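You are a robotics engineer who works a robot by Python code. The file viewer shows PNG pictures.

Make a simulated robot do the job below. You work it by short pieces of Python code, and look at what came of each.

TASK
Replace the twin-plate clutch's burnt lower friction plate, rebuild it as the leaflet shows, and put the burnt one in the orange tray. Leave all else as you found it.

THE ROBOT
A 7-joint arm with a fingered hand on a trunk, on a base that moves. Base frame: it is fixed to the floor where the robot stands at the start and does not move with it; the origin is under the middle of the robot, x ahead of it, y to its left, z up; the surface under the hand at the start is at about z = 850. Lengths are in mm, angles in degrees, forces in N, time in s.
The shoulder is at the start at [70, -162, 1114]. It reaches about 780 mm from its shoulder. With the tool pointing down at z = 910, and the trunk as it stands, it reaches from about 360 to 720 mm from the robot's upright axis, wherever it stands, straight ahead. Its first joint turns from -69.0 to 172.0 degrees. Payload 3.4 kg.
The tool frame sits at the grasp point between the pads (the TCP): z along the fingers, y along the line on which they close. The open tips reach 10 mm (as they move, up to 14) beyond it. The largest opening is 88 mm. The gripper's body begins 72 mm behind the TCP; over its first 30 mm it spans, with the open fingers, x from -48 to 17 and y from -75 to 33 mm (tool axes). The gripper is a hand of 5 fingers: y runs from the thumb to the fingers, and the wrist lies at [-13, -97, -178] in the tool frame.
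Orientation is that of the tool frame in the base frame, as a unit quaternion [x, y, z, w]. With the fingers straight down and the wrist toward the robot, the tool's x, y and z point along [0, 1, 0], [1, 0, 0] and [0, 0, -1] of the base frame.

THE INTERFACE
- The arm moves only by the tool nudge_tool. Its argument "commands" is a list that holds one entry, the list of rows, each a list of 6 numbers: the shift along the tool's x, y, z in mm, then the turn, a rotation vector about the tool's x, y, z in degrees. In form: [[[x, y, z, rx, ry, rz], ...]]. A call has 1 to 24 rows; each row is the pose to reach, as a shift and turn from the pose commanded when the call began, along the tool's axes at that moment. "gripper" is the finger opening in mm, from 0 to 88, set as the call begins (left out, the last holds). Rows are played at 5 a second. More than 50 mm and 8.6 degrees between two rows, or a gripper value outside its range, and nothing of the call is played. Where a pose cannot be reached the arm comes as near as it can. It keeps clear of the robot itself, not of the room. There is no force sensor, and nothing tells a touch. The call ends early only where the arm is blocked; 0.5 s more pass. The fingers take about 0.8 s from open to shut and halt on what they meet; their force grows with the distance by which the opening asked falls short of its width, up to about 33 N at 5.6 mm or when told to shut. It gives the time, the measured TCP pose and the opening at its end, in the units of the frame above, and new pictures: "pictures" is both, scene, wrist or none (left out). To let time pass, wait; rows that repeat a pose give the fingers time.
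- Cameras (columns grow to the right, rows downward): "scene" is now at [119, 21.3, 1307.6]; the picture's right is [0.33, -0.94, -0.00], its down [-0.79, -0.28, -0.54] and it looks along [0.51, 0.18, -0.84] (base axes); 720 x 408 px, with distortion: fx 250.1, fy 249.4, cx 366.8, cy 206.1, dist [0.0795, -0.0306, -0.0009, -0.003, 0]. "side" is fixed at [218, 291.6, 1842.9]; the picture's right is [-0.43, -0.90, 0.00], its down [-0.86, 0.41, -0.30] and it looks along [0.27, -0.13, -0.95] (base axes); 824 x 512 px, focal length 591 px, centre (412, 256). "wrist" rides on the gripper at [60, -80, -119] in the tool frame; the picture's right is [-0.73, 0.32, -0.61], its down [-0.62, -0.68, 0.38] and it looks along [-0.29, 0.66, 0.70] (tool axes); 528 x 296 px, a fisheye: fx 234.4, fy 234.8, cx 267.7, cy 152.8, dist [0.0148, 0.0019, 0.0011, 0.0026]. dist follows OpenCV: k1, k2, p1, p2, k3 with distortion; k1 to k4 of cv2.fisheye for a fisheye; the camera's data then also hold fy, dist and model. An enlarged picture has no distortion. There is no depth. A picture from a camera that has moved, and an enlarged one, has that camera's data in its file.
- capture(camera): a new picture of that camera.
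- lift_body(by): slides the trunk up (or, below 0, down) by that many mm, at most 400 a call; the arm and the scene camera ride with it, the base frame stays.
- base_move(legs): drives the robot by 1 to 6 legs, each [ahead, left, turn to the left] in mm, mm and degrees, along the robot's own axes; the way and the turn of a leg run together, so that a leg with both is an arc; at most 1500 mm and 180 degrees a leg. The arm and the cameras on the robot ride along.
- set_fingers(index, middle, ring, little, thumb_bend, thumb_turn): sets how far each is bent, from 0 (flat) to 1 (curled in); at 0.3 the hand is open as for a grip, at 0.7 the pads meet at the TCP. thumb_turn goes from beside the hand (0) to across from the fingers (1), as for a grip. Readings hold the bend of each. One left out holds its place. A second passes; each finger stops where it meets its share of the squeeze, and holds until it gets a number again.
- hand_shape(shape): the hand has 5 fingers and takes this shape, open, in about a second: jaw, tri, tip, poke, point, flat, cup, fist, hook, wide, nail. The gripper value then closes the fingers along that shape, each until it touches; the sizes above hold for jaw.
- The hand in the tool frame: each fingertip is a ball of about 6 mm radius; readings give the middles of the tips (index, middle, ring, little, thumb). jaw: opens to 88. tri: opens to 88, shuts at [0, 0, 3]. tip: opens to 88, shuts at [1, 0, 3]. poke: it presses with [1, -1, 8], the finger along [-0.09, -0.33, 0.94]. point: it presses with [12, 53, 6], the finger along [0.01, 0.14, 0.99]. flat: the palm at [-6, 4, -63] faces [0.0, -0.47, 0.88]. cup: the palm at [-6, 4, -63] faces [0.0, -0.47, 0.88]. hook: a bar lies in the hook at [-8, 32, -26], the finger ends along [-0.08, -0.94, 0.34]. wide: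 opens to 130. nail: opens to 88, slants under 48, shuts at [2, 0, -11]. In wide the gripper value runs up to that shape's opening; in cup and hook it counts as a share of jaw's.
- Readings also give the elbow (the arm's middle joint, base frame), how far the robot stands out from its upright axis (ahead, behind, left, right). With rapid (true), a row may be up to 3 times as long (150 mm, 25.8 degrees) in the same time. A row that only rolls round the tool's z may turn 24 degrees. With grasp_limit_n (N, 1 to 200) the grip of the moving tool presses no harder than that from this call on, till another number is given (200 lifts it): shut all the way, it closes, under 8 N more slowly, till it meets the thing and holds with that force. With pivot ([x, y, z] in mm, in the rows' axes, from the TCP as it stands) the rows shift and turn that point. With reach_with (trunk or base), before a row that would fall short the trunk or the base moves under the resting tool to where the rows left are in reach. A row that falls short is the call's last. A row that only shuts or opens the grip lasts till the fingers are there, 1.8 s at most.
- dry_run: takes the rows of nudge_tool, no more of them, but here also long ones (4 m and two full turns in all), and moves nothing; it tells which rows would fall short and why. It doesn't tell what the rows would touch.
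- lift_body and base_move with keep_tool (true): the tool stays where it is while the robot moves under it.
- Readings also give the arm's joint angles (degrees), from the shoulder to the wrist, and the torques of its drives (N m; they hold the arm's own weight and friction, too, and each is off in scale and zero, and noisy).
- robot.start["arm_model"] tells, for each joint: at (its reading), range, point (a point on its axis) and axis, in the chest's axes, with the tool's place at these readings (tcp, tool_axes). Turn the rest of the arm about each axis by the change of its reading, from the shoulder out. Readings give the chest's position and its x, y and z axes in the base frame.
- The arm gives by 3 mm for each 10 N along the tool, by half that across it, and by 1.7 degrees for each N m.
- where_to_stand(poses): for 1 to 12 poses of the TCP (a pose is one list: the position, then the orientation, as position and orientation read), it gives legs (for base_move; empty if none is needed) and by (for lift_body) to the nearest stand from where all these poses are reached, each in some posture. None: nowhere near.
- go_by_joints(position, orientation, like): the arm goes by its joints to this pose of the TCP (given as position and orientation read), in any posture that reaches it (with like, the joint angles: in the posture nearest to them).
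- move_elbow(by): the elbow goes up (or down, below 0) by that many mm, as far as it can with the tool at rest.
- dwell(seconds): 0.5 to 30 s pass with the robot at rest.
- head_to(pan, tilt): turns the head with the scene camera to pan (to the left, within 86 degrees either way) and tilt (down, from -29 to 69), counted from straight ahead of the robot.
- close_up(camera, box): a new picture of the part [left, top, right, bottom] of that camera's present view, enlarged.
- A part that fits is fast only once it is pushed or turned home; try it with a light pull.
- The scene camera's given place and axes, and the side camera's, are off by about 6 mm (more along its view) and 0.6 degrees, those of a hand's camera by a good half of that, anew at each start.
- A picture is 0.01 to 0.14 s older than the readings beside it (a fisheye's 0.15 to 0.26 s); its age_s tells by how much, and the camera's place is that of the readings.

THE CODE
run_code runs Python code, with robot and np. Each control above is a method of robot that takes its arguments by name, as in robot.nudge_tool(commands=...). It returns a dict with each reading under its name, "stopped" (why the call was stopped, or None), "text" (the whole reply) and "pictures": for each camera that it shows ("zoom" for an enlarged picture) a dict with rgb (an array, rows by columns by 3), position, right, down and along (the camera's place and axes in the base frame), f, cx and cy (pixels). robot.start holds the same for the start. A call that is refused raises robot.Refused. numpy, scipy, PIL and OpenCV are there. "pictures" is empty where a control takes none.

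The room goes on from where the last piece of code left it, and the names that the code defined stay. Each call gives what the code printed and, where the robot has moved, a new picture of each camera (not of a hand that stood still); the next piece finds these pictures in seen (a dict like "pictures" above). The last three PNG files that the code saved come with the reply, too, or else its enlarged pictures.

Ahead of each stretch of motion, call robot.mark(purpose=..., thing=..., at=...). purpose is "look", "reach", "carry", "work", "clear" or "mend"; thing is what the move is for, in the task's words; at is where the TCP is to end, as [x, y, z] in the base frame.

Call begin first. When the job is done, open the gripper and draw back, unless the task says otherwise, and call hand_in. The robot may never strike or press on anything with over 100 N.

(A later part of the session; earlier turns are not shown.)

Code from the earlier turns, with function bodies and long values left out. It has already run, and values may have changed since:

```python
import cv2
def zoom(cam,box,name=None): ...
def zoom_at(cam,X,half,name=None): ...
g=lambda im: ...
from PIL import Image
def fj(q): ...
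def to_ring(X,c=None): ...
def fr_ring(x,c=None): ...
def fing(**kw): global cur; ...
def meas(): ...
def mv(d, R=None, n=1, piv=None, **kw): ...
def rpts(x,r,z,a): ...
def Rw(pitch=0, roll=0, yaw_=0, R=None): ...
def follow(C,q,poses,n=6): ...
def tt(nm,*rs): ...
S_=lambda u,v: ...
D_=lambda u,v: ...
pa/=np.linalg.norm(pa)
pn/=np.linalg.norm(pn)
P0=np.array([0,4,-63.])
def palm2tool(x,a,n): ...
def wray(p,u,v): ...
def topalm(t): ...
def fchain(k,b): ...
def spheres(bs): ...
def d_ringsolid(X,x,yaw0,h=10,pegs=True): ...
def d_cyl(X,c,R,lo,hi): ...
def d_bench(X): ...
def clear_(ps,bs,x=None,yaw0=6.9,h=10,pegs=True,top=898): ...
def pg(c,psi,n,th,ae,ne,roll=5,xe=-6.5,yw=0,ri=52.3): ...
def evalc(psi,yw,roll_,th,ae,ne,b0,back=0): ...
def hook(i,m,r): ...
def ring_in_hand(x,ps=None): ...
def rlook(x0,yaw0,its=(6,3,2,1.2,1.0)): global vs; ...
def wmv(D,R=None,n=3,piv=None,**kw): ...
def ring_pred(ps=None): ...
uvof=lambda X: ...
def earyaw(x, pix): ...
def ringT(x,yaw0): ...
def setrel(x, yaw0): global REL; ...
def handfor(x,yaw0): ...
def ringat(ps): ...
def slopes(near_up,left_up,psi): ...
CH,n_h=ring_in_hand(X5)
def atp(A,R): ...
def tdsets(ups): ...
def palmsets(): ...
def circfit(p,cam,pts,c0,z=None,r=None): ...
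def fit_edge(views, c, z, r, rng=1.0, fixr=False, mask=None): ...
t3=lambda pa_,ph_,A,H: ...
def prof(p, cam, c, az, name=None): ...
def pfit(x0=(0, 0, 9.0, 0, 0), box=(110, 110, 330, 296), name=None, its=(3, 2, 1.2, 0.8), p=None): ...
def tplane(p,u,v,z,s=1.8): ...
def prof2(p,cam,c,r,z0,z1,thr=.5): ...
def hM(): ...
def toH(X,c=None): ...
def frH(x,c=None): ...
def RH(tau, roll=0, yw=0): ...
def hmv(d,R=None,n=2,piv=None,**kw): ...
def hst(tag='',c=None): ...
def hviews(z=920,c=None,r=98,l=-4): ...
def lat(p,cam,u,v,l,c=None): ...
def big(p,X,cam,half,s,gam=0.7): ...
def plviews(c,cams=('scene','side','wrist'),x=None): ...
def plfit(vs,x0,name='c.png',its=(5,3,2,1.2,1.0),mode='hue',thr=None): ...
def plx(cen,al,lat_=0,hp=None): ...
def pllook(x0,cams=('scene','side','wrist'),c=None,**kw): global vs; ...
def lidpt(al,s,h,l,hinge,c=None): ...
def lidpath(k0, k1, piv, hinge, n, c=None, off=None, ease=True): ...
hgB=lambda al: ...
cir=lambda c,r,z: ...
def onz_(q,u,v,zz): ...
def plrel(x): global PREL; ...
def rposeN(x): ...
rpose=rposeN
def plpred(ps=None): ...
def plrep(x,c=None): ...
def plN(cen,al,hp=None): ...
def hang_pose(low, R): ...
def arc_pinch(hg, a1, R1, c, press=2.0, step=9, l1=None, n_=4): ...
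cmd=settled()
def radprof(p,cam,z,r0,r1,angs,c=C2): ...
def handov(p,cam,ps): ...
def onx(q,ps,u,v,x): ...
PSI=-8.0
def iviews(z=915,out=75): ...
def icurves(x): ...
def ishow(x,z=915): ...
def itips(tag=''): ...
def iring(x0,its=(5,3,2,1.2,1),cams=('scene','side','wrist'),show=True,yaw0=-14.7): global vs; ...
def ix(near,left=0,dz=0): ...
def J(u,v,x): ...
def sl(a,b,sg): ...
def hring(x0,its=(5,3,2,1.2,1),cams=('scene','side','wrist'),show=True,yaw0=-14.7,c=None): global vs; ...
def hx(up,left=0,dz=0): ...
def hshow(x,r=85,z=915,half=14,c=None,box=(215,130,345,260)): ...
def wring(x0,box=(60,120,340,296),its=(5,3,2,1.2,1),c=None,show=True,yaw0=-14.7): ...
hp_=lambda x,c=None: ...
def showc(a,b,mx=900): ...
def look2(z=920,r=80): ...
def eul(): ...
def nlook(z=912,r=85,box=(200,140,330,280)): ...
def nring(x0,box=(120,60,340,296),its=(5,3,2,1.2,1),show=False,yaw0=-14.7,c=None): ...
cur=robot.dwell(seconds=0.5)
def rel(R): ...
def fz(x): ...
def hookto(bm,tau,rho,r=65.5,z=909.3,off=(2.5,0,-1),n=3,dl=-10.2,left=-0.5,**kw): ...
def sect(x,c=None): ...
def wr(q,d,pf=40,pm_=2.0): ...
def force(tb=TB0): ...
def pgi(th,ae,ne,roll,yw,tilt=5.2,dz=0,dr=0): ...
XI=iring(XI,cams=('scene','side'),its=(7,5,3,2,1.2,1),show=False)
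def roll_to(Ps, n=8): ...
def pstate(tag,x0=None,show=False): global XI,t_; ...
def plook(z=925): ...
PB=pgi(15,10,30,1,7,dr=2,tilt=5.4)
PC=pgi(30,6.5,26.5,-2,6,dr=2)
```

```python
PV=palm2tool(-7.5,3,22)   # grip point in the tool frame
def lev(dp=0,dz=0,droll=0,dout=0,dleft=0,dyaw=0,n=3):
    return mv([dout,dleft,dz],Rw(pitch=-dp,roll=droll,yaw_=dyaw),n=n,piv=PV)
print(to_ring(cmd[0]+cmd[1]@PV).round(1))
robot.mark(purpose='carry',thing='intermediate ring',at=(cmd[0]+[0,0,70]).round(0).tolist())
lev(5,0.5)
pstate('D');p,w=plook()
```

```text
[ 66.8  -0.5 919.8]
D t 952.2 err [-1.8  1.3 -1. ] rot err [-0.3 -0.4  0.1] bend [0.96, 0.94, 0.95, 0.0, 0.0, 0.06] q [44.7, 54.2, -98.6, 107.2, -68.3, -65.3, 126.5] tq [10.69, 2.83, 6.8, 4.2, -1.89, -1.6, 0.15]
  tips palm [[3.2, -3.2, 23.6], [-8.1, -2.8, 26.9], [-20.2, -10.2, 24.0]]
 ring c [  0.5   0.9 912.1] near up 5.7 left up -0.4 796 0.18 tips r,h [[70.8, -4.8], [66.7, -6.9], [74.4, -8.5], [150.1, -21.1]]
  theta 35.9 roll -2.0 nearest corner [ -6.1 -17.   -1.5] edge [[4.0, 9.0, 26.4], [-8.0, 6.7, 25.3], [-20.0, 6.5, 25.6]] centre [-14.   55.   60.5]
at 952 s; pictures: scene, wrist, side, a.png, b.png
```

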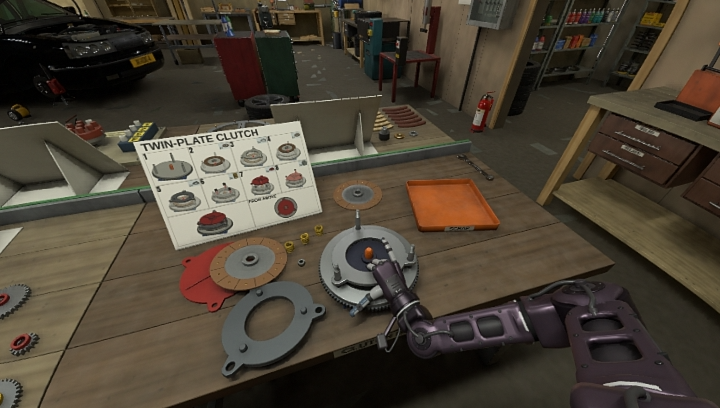

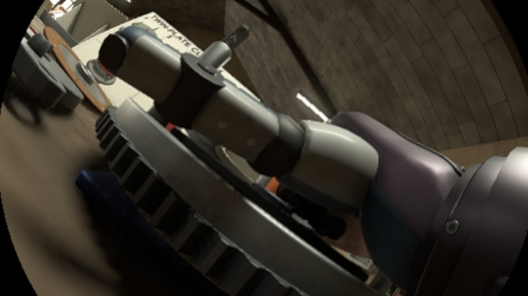

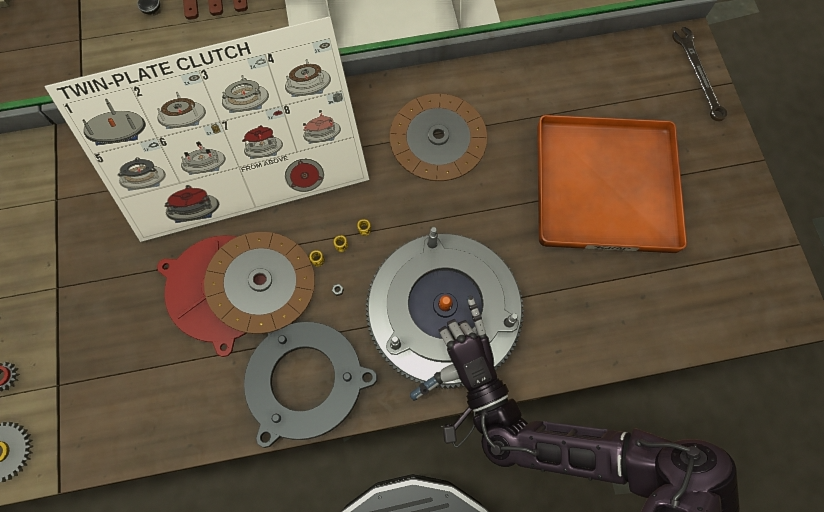

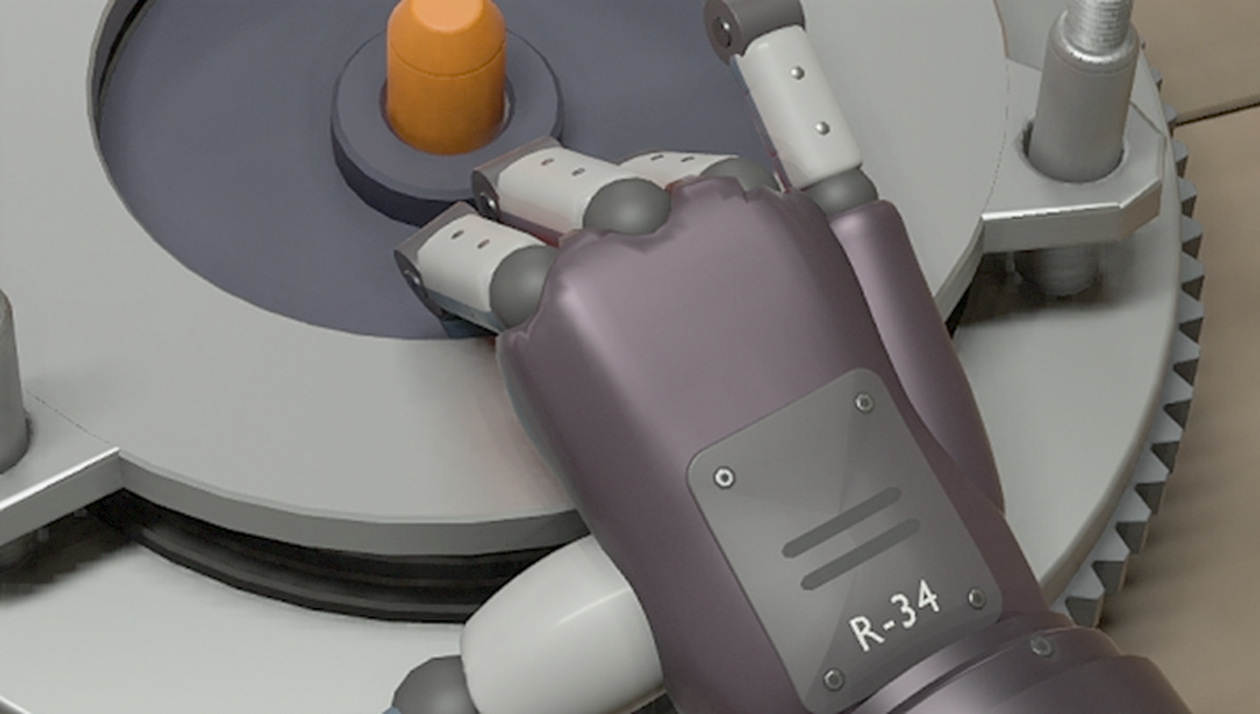

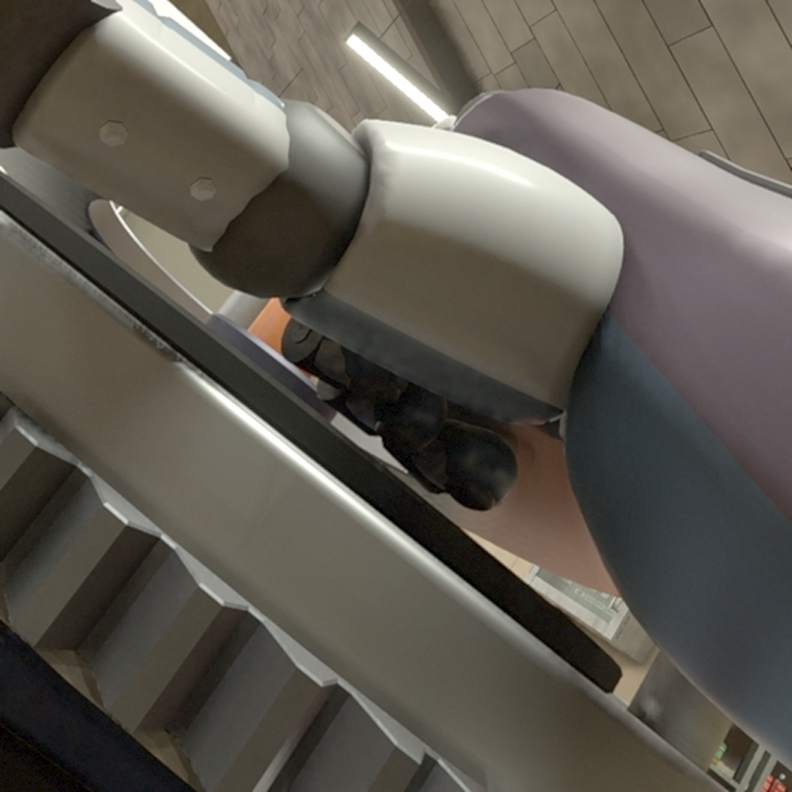

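```python
hook(1,1,1)
pstate('D2');p,w=plook()
```

```text
953.5 bend [0.99, 0.99, 0.98, 0.0, 0.0, 0.06] tips [[3.2, -7.4, -46.8], [-7.7, -9.4, -46.5], [-20.2, -10.7, -49.2], [89.7, -39.6, -74.3]] None
D2 t 953.5 err [-2.4  1.3 -2.9] rot err [-0.1 -0.7  0.3] bend [0.99, 0.99, 0.98, 0.0, 0.0, 0.06] q [44.5, 54.0, -98.7, 106.7, -68.9, -65.4, 126.8] tq [13.0, 4.59, 8.81, 4.79, -2.33, -2.44, 0.22]
  tips palm [[3.2, -2.4, 19.7], [-7.7, -4.0, 20.9], [-20.2, -6.5, 19.1]]
 ring c [  0.5   0.8 912.8] near up 6.2 left up -0.5 814 0.2 tips r,h [[71.7, -4.5], [70.5, -6.0], [73.4, -5.5], [149.3, -25.2]]
  theta 36.7 roll -2.2 nearest corner [ -4.4 -15.3  -4.7] edge [[3.9, 10.2, 23.4], [-8.1, 7.9, 22.3], [-20.1, 7.7, 22.7]] centre [-14.1  55.7  58.1]
at 954 s; pictures: scene, wrist, side, a.png, b.png
```

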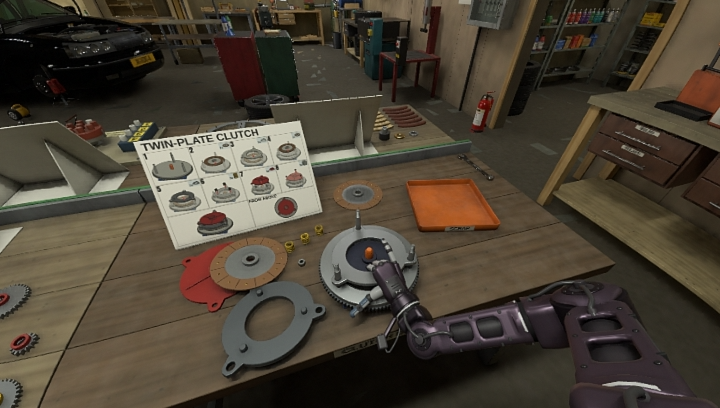

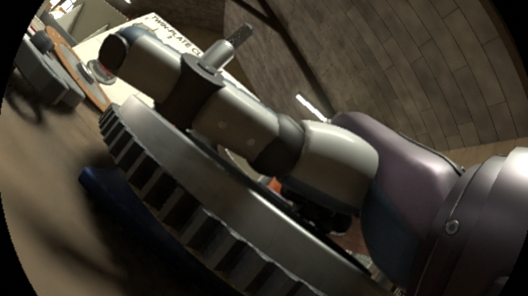

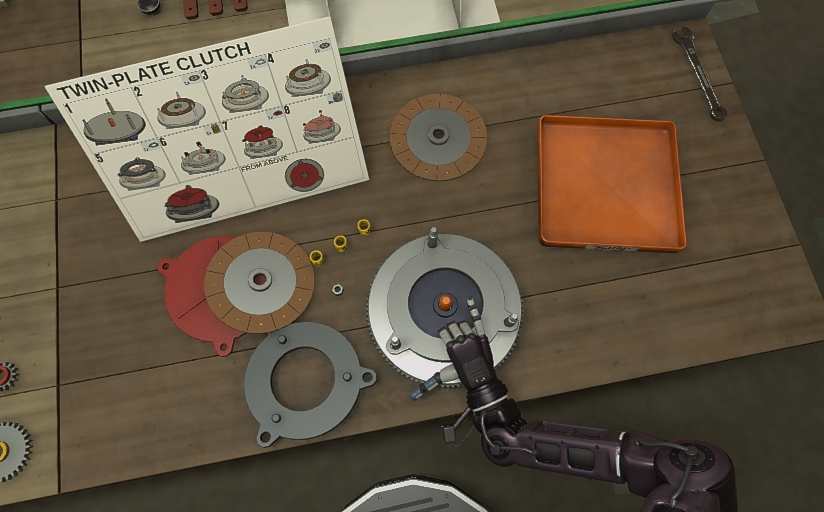

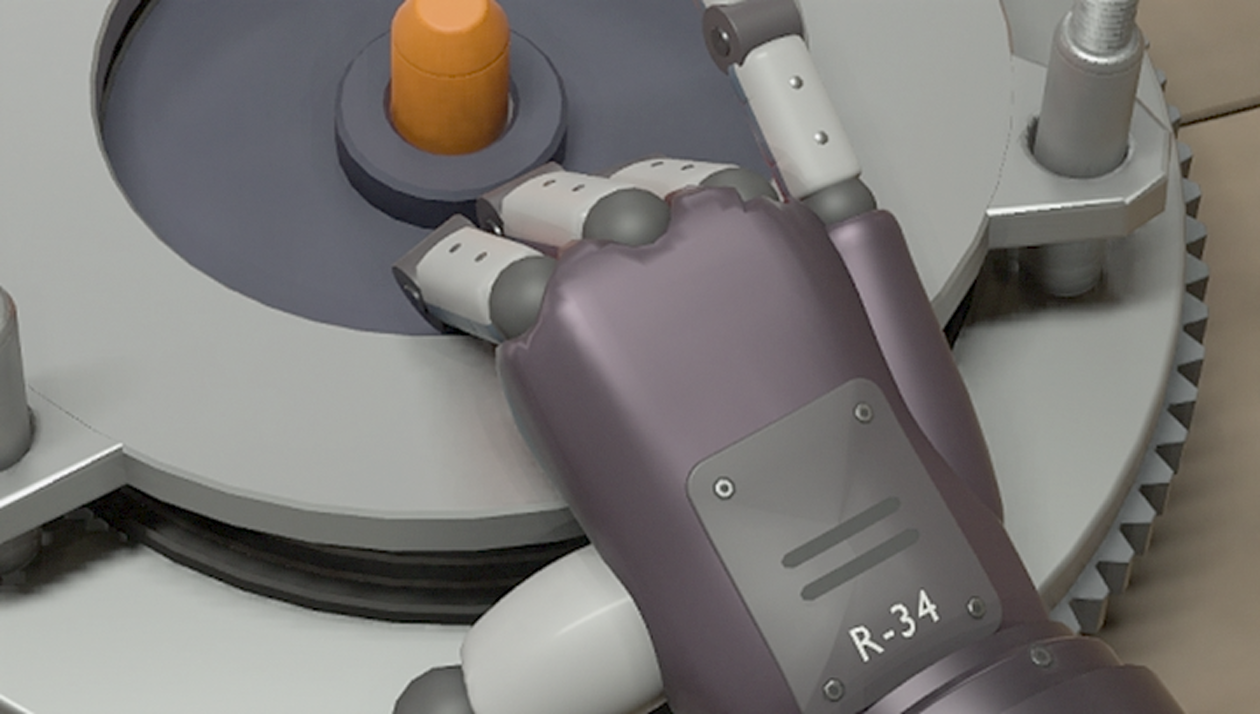

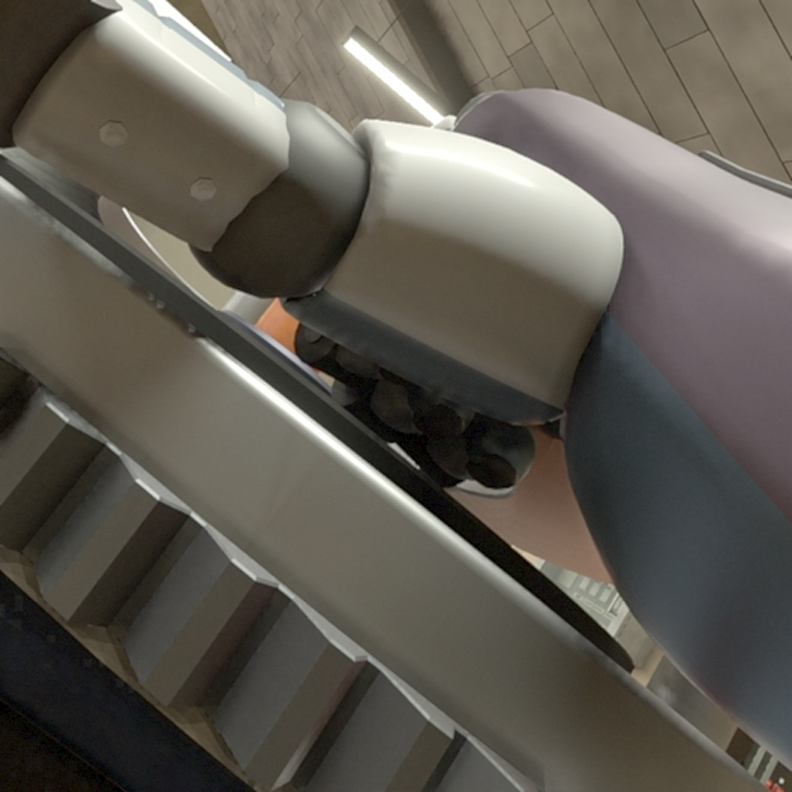

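```python
c_,n_=CH,n_h
e1=np.cross(n_,[1,0,0]);e1/=np.linalg.norm(e1);e2=np.cross(n_,e1)
a=np.linspace(0,2*np.pi,1440)
def circ(r,h): return np.array([topalm(c_+r*(np.cos(t)*e1+np.sin(t)*e2)+h*n_) for t in a])
Cc=circ(95,9.6);Ee=circ(52.3,0);cp=topalm(c_)
m=Cc[:,1]<cp[1];m2=Ee[:,1]<cp[1]
print('press ring: theta',np.degrees(np.arctan2(n_@pa,-(n_@pn))),'roll',np.degrees(np.arcsin(n_[0])),'centre',cp)
print('corner',[Cc[m][np.abs(Cc[m,0]-x).argmin()].tolist() for x in(30,20,10,0,-10,-20,-30,-40)])
print('edge',[Ee[m2][np.abs(Ee[m2,0]-x).argmin()].tolist() for x in(4,-8,-20)])
pm,Rm=meas();a2=np.radians(PSI+180+np.linspace(-40,40,321))
C_=np.array([topalm(v) for v in (rpts(XI,95,7.6,a2)-pm)@Rm]);print('now',[C_[np.abs(C_[:,0]-x).argmin()].tolist() for x in(30,20,10,0,-10,-20,-30,-40)])
print(P0,pa,pn)
print(clear_((pm,Rm),[.99,.99,.98]))
for k,b in zip('imr',[.99,.99,.98]): print(fchain(k,b).round(1).tolist())
w=zoom('wrist',[270,190,380,290]);Image.fromarray(cv2.resize(g(w['rgb']),None,fx=1.5,fy=1.5,interpolation=cv2.INTER_CUBIC)).save('b.png')
p=zoom_at('side',fr_ring([95,0,915]),60);Image.fromarray(cv2.resize(g(p['rgb']),None,fx=1.5,fy=1.5,interpolation=cv2.INTER_CUBIC)).save('a.png')
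```

```text
press ring: theta 37.24514585685504 roll -6.56899331313072 centre [-12.6  50.5  55.8]
corner [[29.9, -7.8, -6.8], [20.1, -12.0, -8.6], [9.9, -15.3, -9.6], [0.2, -17.6, -9.9], [-10.0, -19.1, -9.6], [-19.9, -19.6, -8.6], [-30.1, -19.4, -6.9], [-40.1, -18.2, -4.6]]
edge [[4.1, 12.2, 24.3], [-7.9, 9.4, 23.8], [-19.9, 8.8, 25.1]]
now [[30.2, -6.0, 0.6], [20.1, -10.0, -1.8], [10.2, -12.8, -3.5], [0.1, -14.8, -4.4], [-9.8, -15.8, -4.7], [-20.1, -16.0, -4.4], [-30.0, -15.3, -3.4], [-40.1, -13.7, -1.8]]
[  0.   4. -63.] [0.   0.88 0.47] [ 0.   -0.47  0.88]
{'fly:palm': -0.3, 'bench:cam': 19.6, 'stud:palm': 48.1}
[[11.0, 19.0, -10.0], [8.2, 24.7, 28.4], [5.8, 3.4, 31.9], [4.0, -7.1, 23.1]]
[[-7.0, 22.4, -10.5], [-6.8, 27.4, 28.0], [-6.6, 5.9, 30.3], [-6.5, -3.8, 20.8]]
[[-25.0, 17.3, -10.0], [-22.9, 22.3, 28.5], [-21.0, 0.8, 30.8], [-19.7, -8.9, 21.3]]
at 954 s; pictures: b.png, a.png
```

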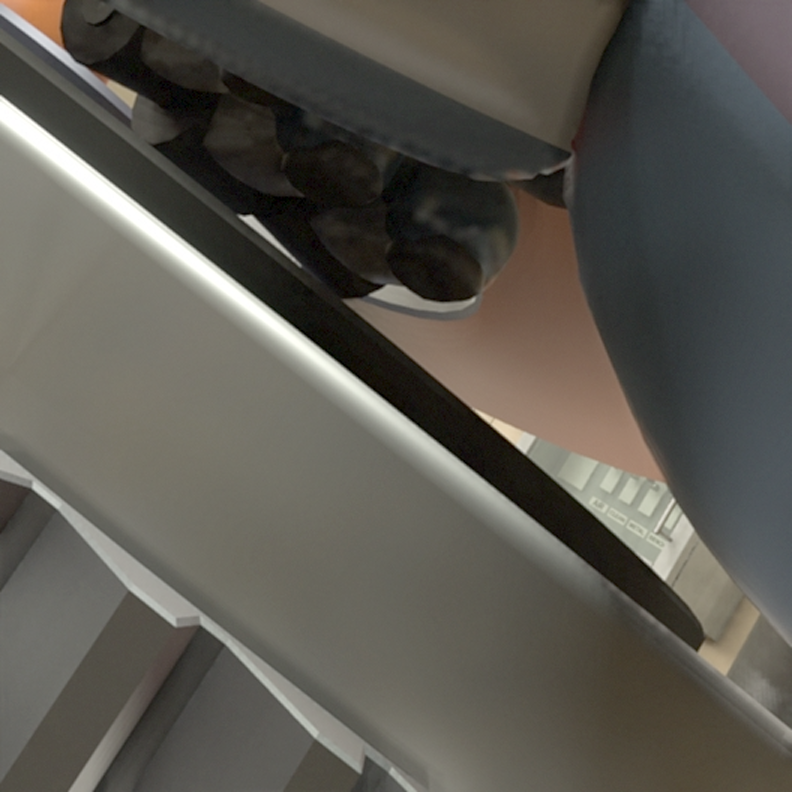

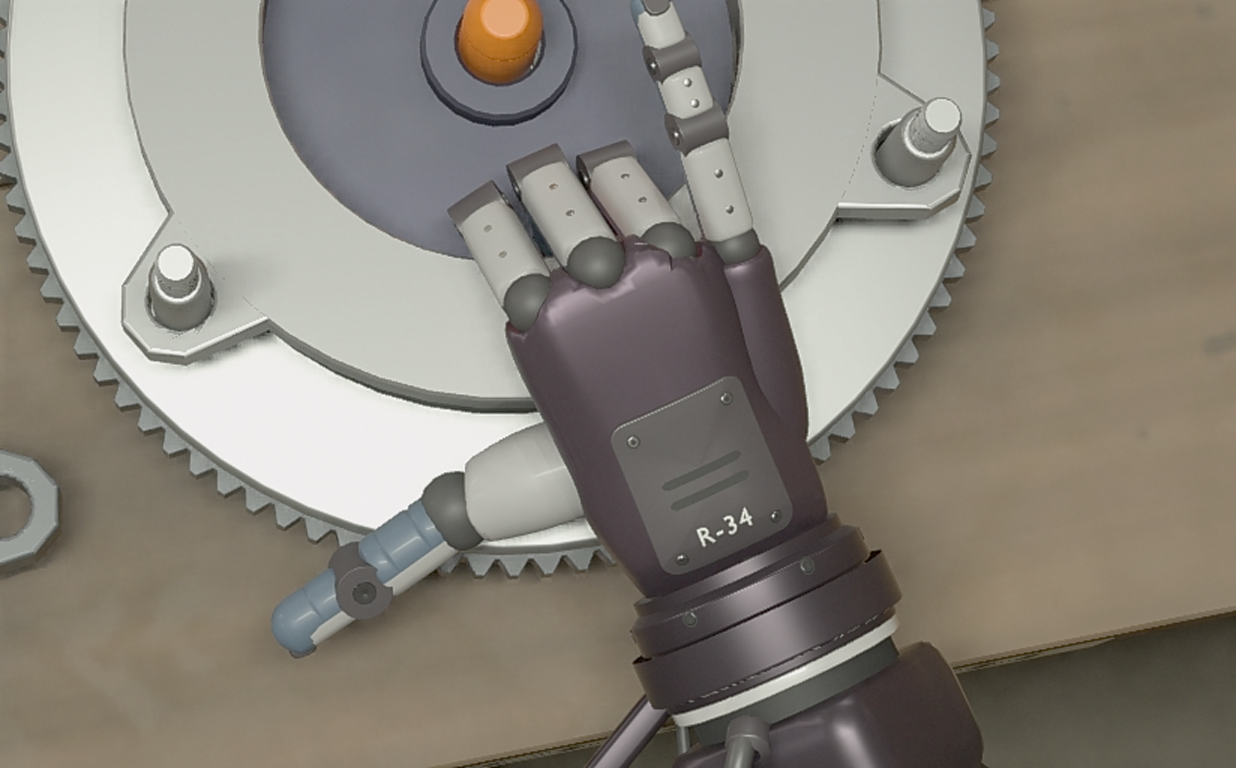

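```python
PV=palm2tool(-7.5,0,19)
lev(4,-0.3,droll=0,dout=-2.5,dleft=0.8,n=3)
pstate('E');p,w=plook()
```

```text
E t 954.7 err [-0.1  0.4 -3.1] rot err [ 0.2 -1.1  0.3] bend [0.99, 1.0, 0.98, 0.0, 0.0, 0.06] q [43.4, 52.3, -98.4, 103.3, -73.8, -68.1, 129.2] tq [17.09, 2.87, 11.68, 4.98, -2.7, -2.76, 0.29]
  tips palm [[3.1, -1.5, 17.2], [-8.0, -5.4, 18.2], [-19.7, -7.7, 17.5]]
 ring c [  0.5   0.8 912.9] near up 6.1 left up -0.4 820 0.2 tips r,h [[72.1, -3.1], [72.6, -5.8], [74.9, -6.2], [147.5, -30.2]]
  theta 41.0 roll -2.9 nearest corner [ -4.7 -13.2  -6.6] edge [[3.9, 10.3, 23.3], [-7.9, 8.0, 22.1], [-19.9, 7.6, 22.6]] centre [-13.9  52.9  61.5]
at 955 s; pictures: scene, wrist, side, a.png, b.png
```

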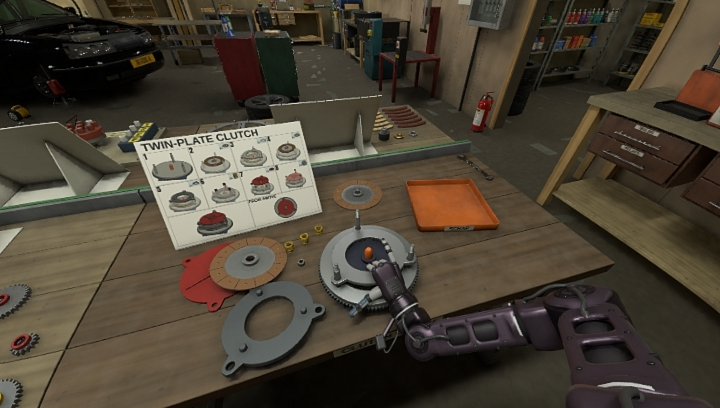

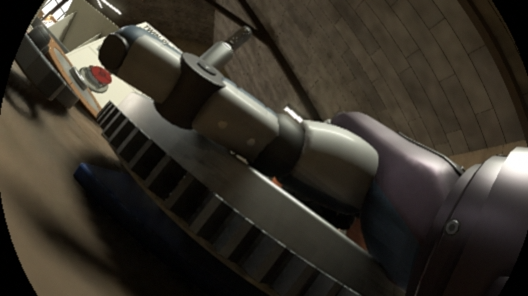

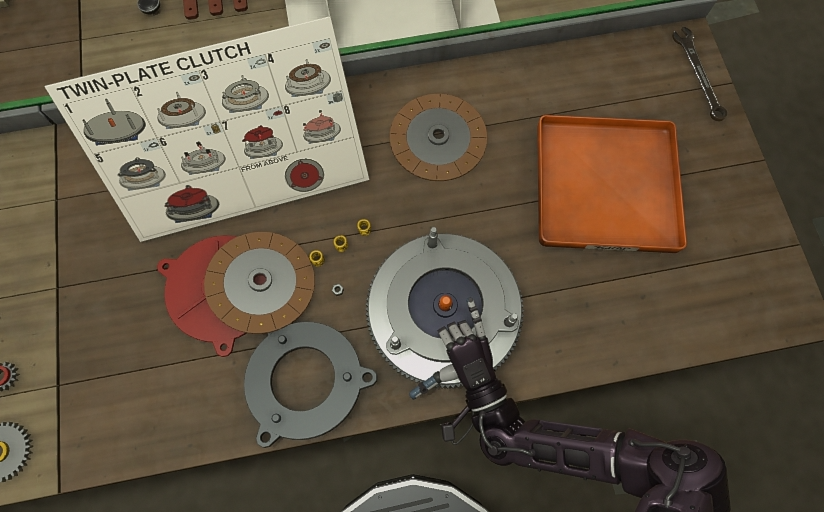

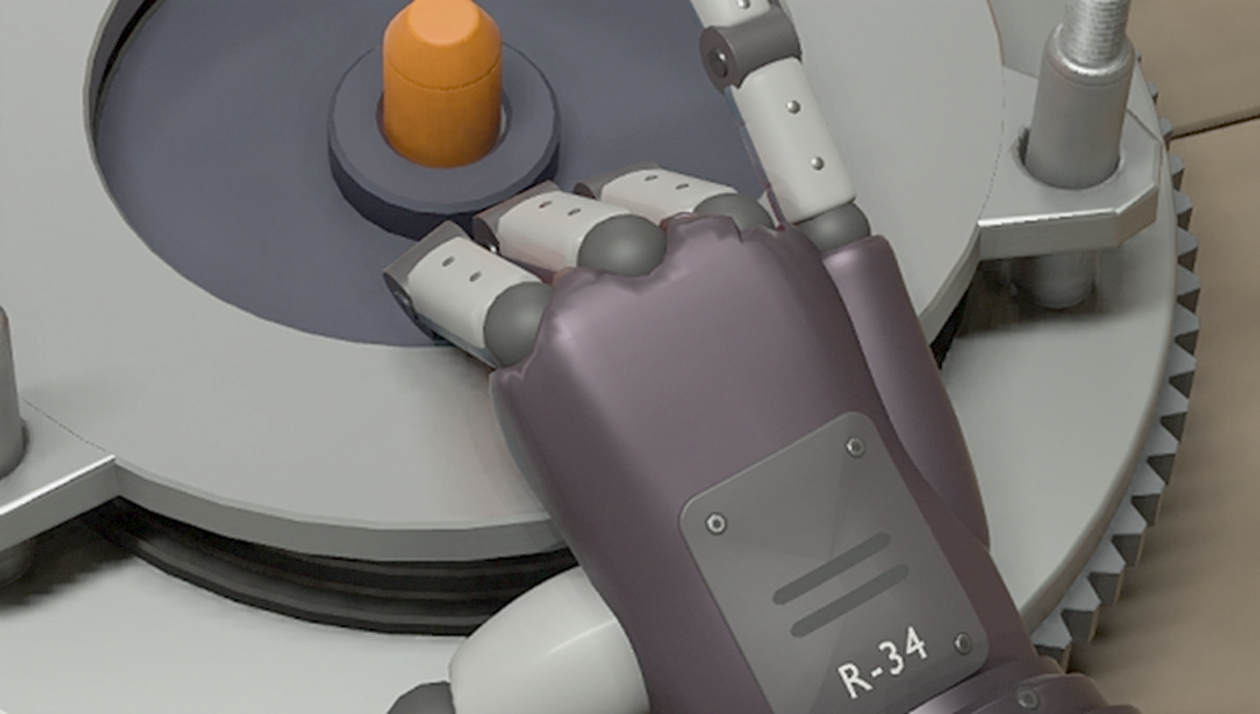

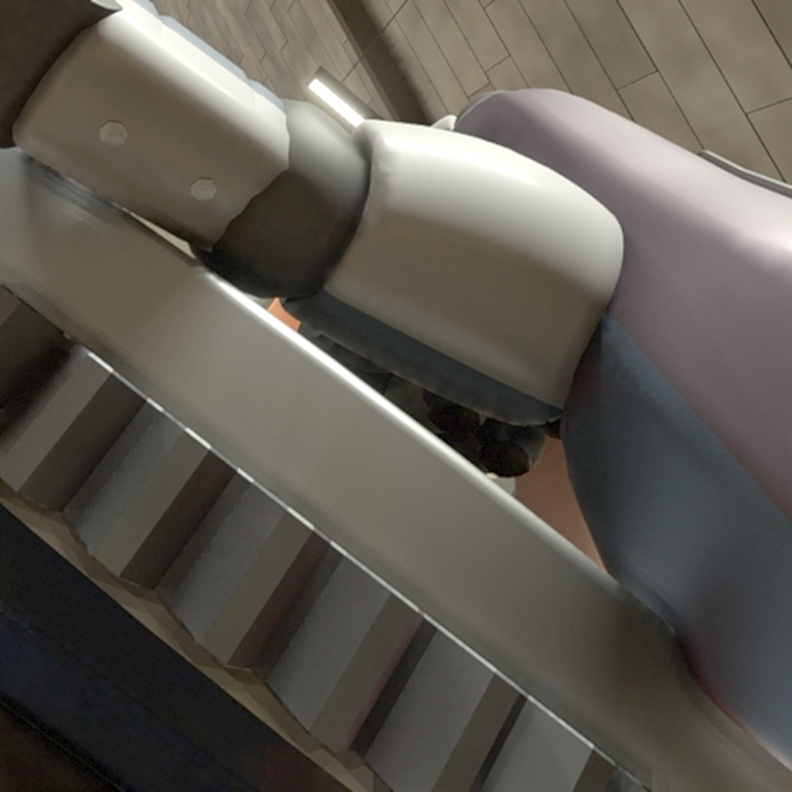

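```python
print('little flat',topalm(cur['fingertips'][3]))
def hook4(i,m,r,l): 
    fing(index=i,middle=m,ring=r,little=l,thumb_bend=0.0,thumb_turn=0.0);print('little',topalm(cur['fingertips'][3]))
hook4(1,1,1,1)
pstate('F');p,w=plook()
cc,R=rpose(XI);pm,Rm=meas();t=(pm+Rm@np.array(cur['fingertips'][3])-cc)@R;print('little r,h',np.hypot(*t[:2]).round(1),t[2].round(1),to_ring(pm+Rm@np.array(cur['fingertips'][3])).round(1))
p=zoom_at('side',fr_ring([75,0,915]),60);Image.fromarray(cv2.resize(g(p['rgb']),None,fx=1.5,fy=1.5,interpolation=cv2.INTER_CUBIC)).save('c.png')
```

```text
little flat [-45.3  68.3  -0.7]
956.0 bend [1.0, 1.0, 1.0, 0.61, 0.0, 0.05] tips [[4.2, -5.5, -48.9], [-8.3, -8.0, -50.0], [-19.1, -9.4, -52.7], [90.1, -39.0, -76.5]] None
little [-43.1  35.   44. ]
F t 956.0 err [ 0.8  0.3 -5.6] rot err [ 0.2 -0.6 -0. ] bend [1.0, 1.0, 1.0, 0.61, 0.0, 0.05] q [43.2, 52.3, -98.4, 103.5, -73.2, -68.0, 128.9] tq [19.28, 2.64, 13.41, 5.56, -3.09, -3.01, 0.25]
  tips palm [[4.2, -1.7, 16.9], [-8.3, -4.5, 17.1], [-19.1, -7.0, 15.4]]
 ring c [  0.4   0.8 912.8] near up 6.1 left up -0.3 830 0.17 tips r,h [[73.4, -5.2], [73.4, -6.5], [76.4, -6.2], [149.8, -30.6]]
  theta 40.5 roll -2.9 nearest corner [ -3.9 -11.3  -7.6] edge [[3.9, 12.2, 22.1], [-8.1, 10.0, 20.9], [-20.1, 9.6, 21.4]] centre [-13.9  55.2  60. ]
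little r,h 39.0 0.5 [ 23.  -30.8 915.9]
at 956 s; pictures: scene, wrist, side, a.png, b.png, c.png
```

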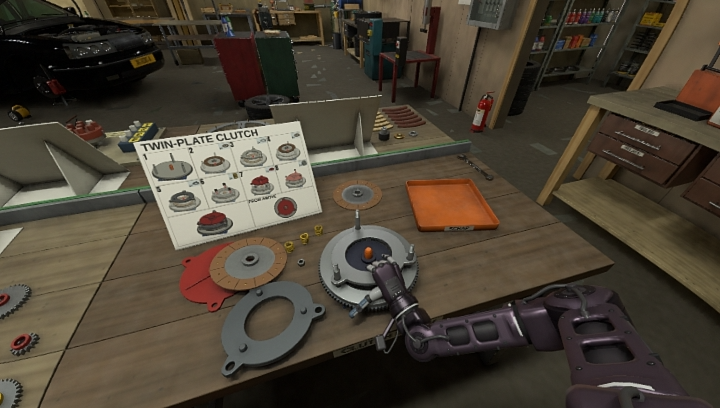

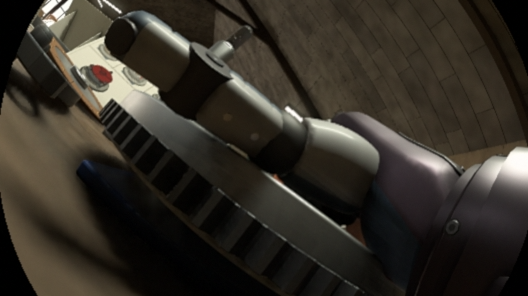

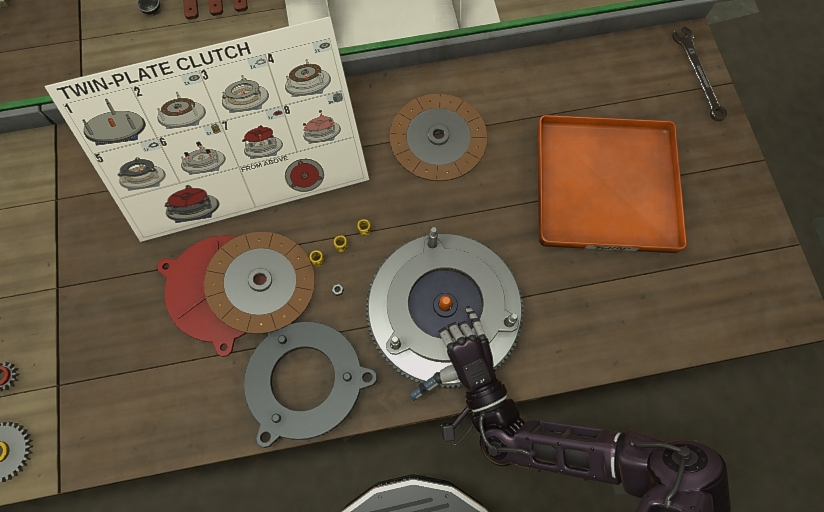

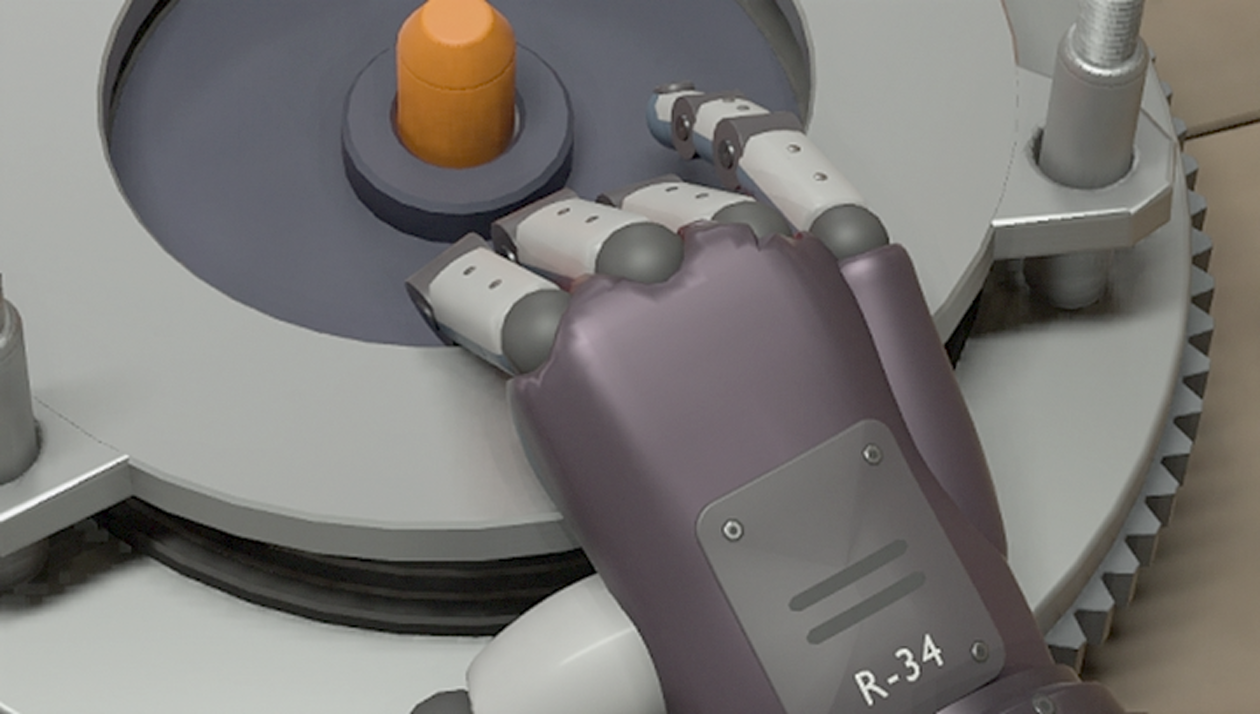

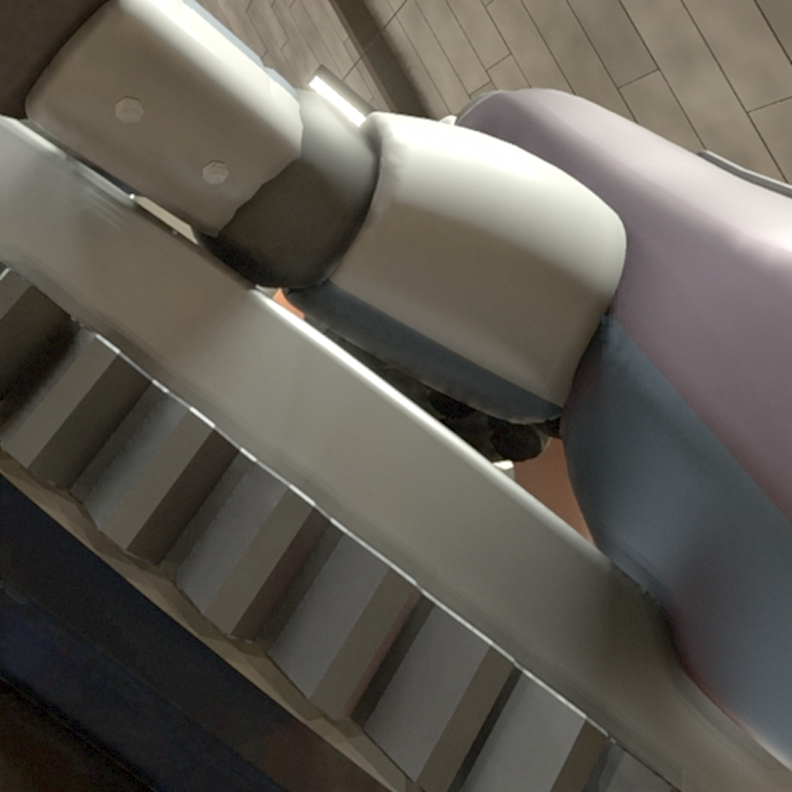

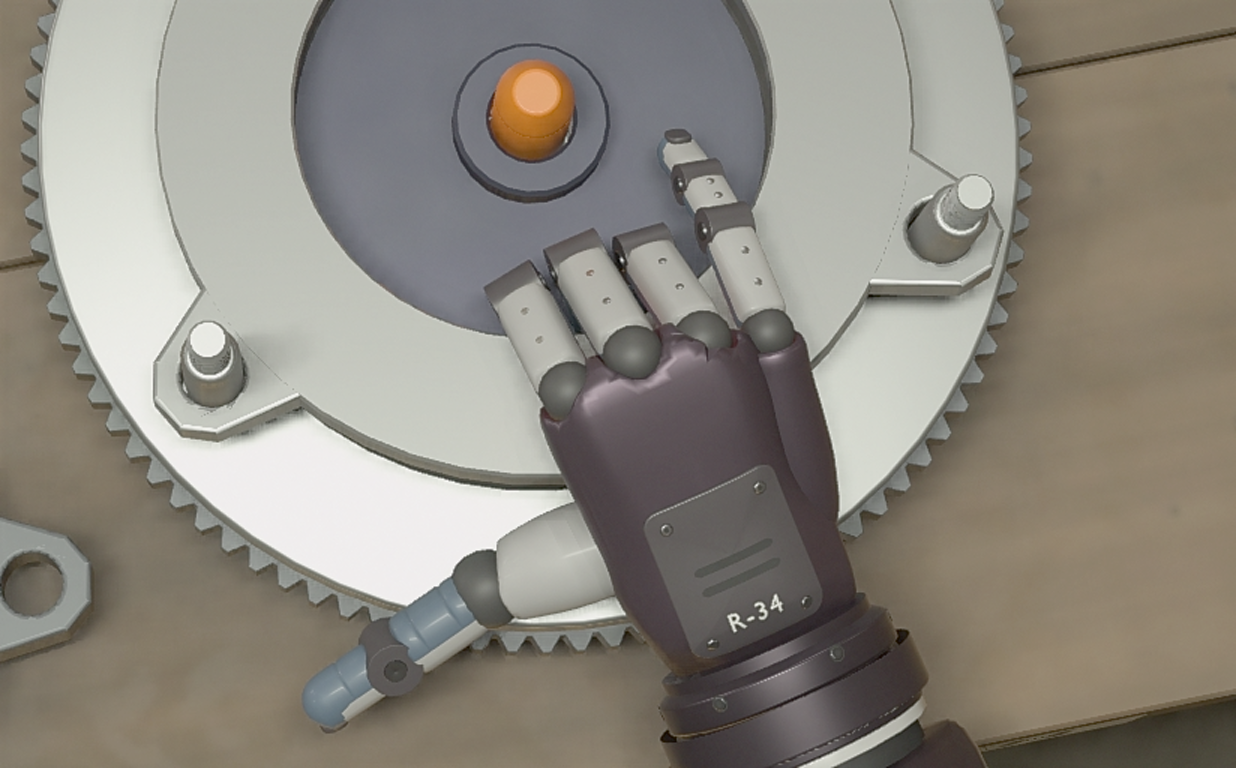

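```python
r=robot.capture(camera='wrist');print(r['text'][:900])
print(cur['text'][:1200])
```

```text
taken
time: 956.0
position: [368.9, 165.5, 898.3]
orientation: [0.607, 0.601, 0.346, 0.387]
finger_gap: 81.3
shape: fingers
bend: [1.0, 1.0, 1.0, 0.61, 0.0, 0.05]
fingertips: [[4.2, -5.5, -48.9], [-8.3, -8.0, -50.0], [-19.1, -9.4, -52.7], [-43.1, 14.1, -7.7], [90.1, -39.0, -76.5]]
joint angles: [43.2, 52.3, -98.4, 103.5, -73.2, -68.0, 128.9]
joint torques: [19.28, 2.64, 13.41, 5.56, -3.09, -3.01, 0.25]
elbow: [29.2, 9.4, 1054.7]
trunk travel left (down, up): [-699.0, 241.0]
robot x, y, heading: [-89.9, 434.1, -13.5]
stands out: [522.0, 261.0, 261.0, 460.0]
chest position: [-86.9, 430.3, 1213.1]
chest axes: [[0.9728, -0.2316, -0.0018], [0.2316, 0.9728, 0.0032], [0.001, -0.0035, 1.0]]
head pan, tilt: [-18.0, 40.0]
at 956 s; pictures: none, as the robot has not moved
```

```python
robot.mark(purpose='reach',thing='intermediate ring',at=(cmd[0]+[6,0,-6]).round(0).tolist())
fing(little=0.0,thumb_bend=0.0,thumb_turn=0.0)
PV=palm2tool(-7.5,-4.5,17)
lev(-12,-6,droll=0,dout=0.5,n=5)
pstate('G');p,w=plook()
```

```text
957.3 bend [1.0, 1.0, 1.0, 0.35, 0.0, 0.01] tips [[5.0, -5.0, -49.0], [-9.4, -6.8, -50.1], [-21.9, -8.6, -51.4], [89.5, -38.5, -78.3]] None
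G t 958.8 err [0.6 1.  0.6] rot err [-0.2 -1.4  0. ] bend [0.99, 0.99, 1.0, 0.03, 0.04, 0.0] q [47.0, 55.2, -99.6, 110.0, -59.5, -61.6, 122.4] tq [14.07, 2.37, 10.0, 3.93, -1.97, -1.57, 0.09]
  tips palm [[4.0, -0.5, 17.9], [-8.2, -0.0, 18.3], [-19.7, -5.1, 15.2]]
 ring c [  0.4   0.8 912.7] near up 6.1 left up -0.3 824 0.2 tips r,h [[72.5, -6.0], [69.7, -5.8], [75.5, -5.4], [152.5, -21.8]]
  theta 29.4 roll -1.4 nearest corner [ -8.1 -15.5  -5.9] edge [[4.1, 13.8, 19.1], [-7.9, 11.4, 18.0], [-19.9, 11.0, 18.2]] centre [-15.   63.2  47.4]
at 959 s; pictures: scene, wrist, side, a.png, b.png
```

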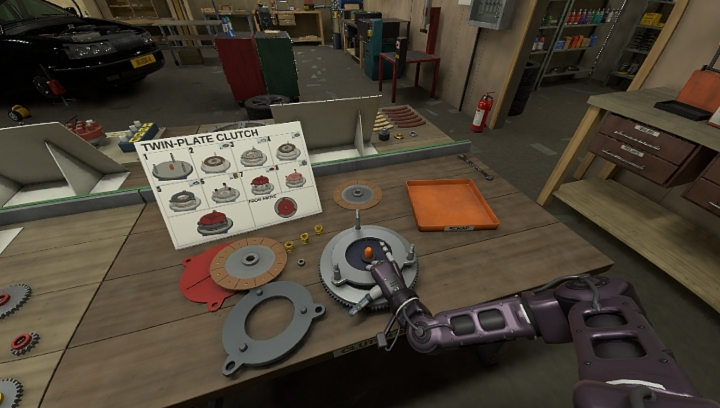

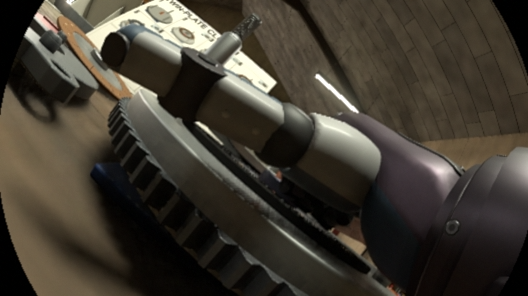

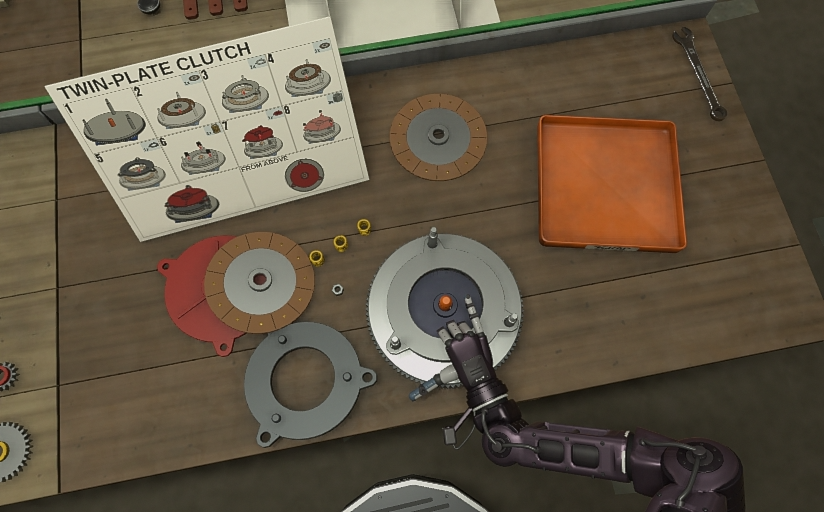

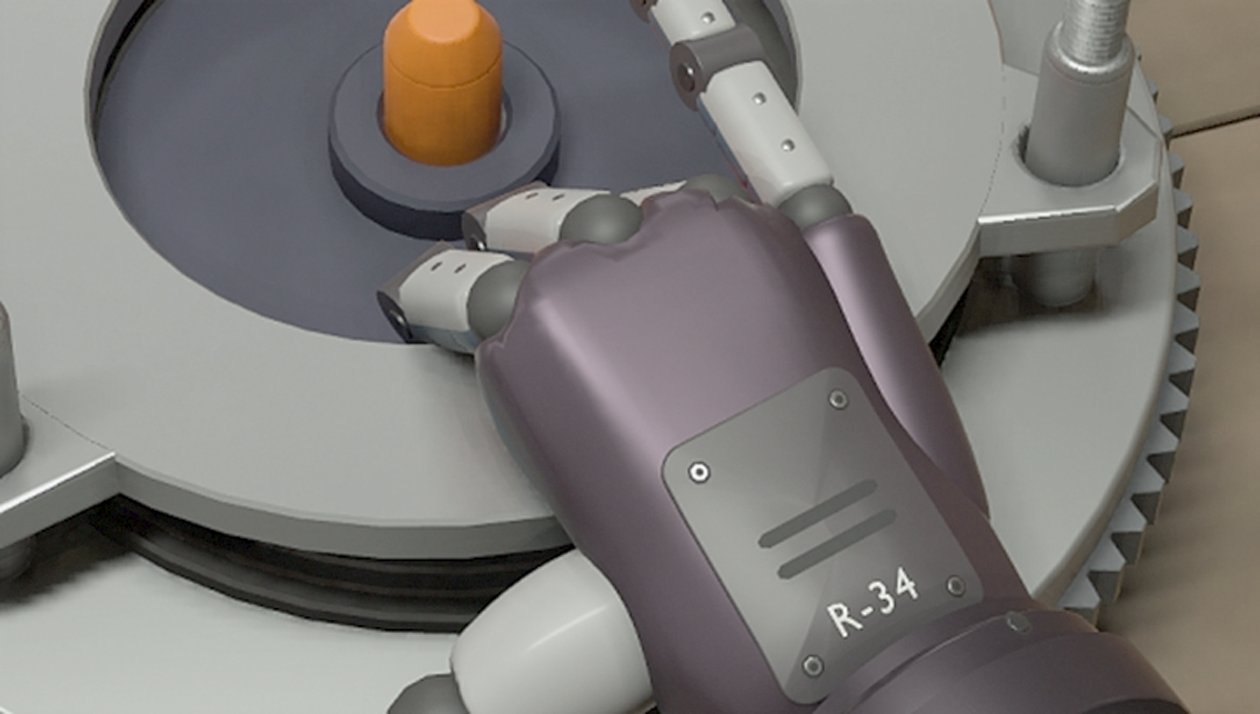

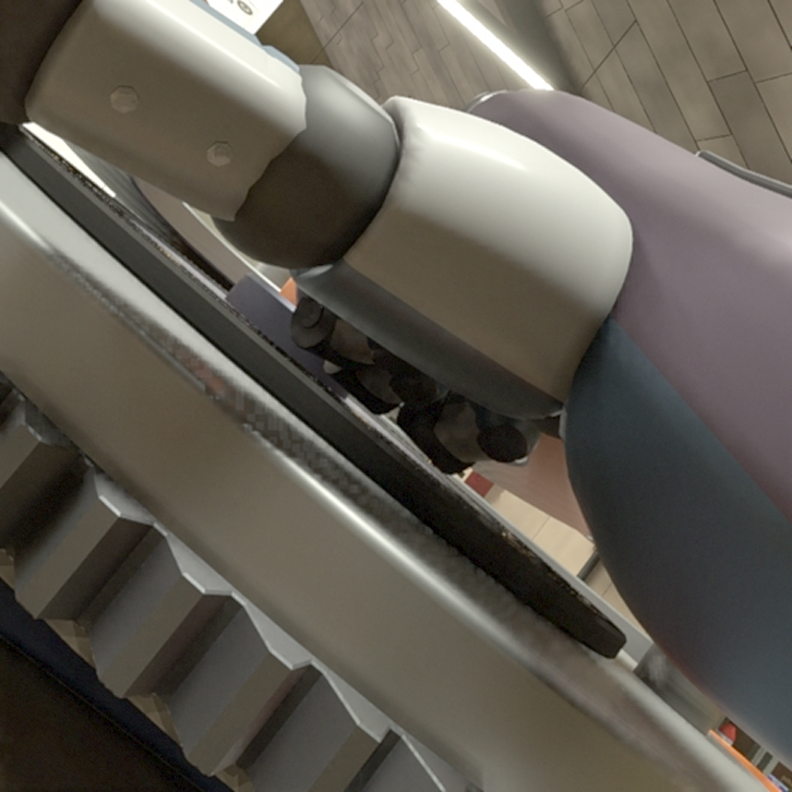

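```python
hook(.97,.965,.96)
mv([-1.5,0.5,2.5],None,n=1);mv([-6.5,0,0.0],None,n=3)
pstate('H');p,w=plook()
```

```text
960.2 bend [0.99, 1.0, 1.0, 0.0, 0.04, 0.0] tips [[4.9, -5.9, -48.6], [-8.1, -7.5, -48.4], [-22.6, -11.2, -53.0], [90.3, -38.3, -74.5]] None
H t 962.1 err [0.5 2.1 0.7] rot err [ 0.2 -0.9 -0.1] bend [0.97, 0.97, 0.96, 0.0, 0.03, 0.0] q [47.8, 54.8, -99.0, 109.4, -57.9, -60.4, 121.5] tq [12.31, 3.43, 7.88, 2.56, -1.14, -0.94, 0.14]
  tips palm [[2.4, -3.0, 21.6], [-8.7, -2.5, 23.9], [-20.1, -5.4, 21.0]]
 ring c [  0.3   0.9 912.3] near up 5.9 left up -0.3 839 0.2 tips r,h [[64.9, -5.8], [61.3, -7.3], [65.0, -5.8], [147.4, -17.2]]
  theta 28.6 roll -1.8 nearest corner [ -7.8 -25.   -5.4] edge [[4.0, 4.9, 19.2], [-8.0, 2.2, 18.2], [-20.0, 1.7, 18.3]] centre [-15.7  54.3  46.9]
at 962 s; pictures: scene, wrist, side, a.png, b.png
```

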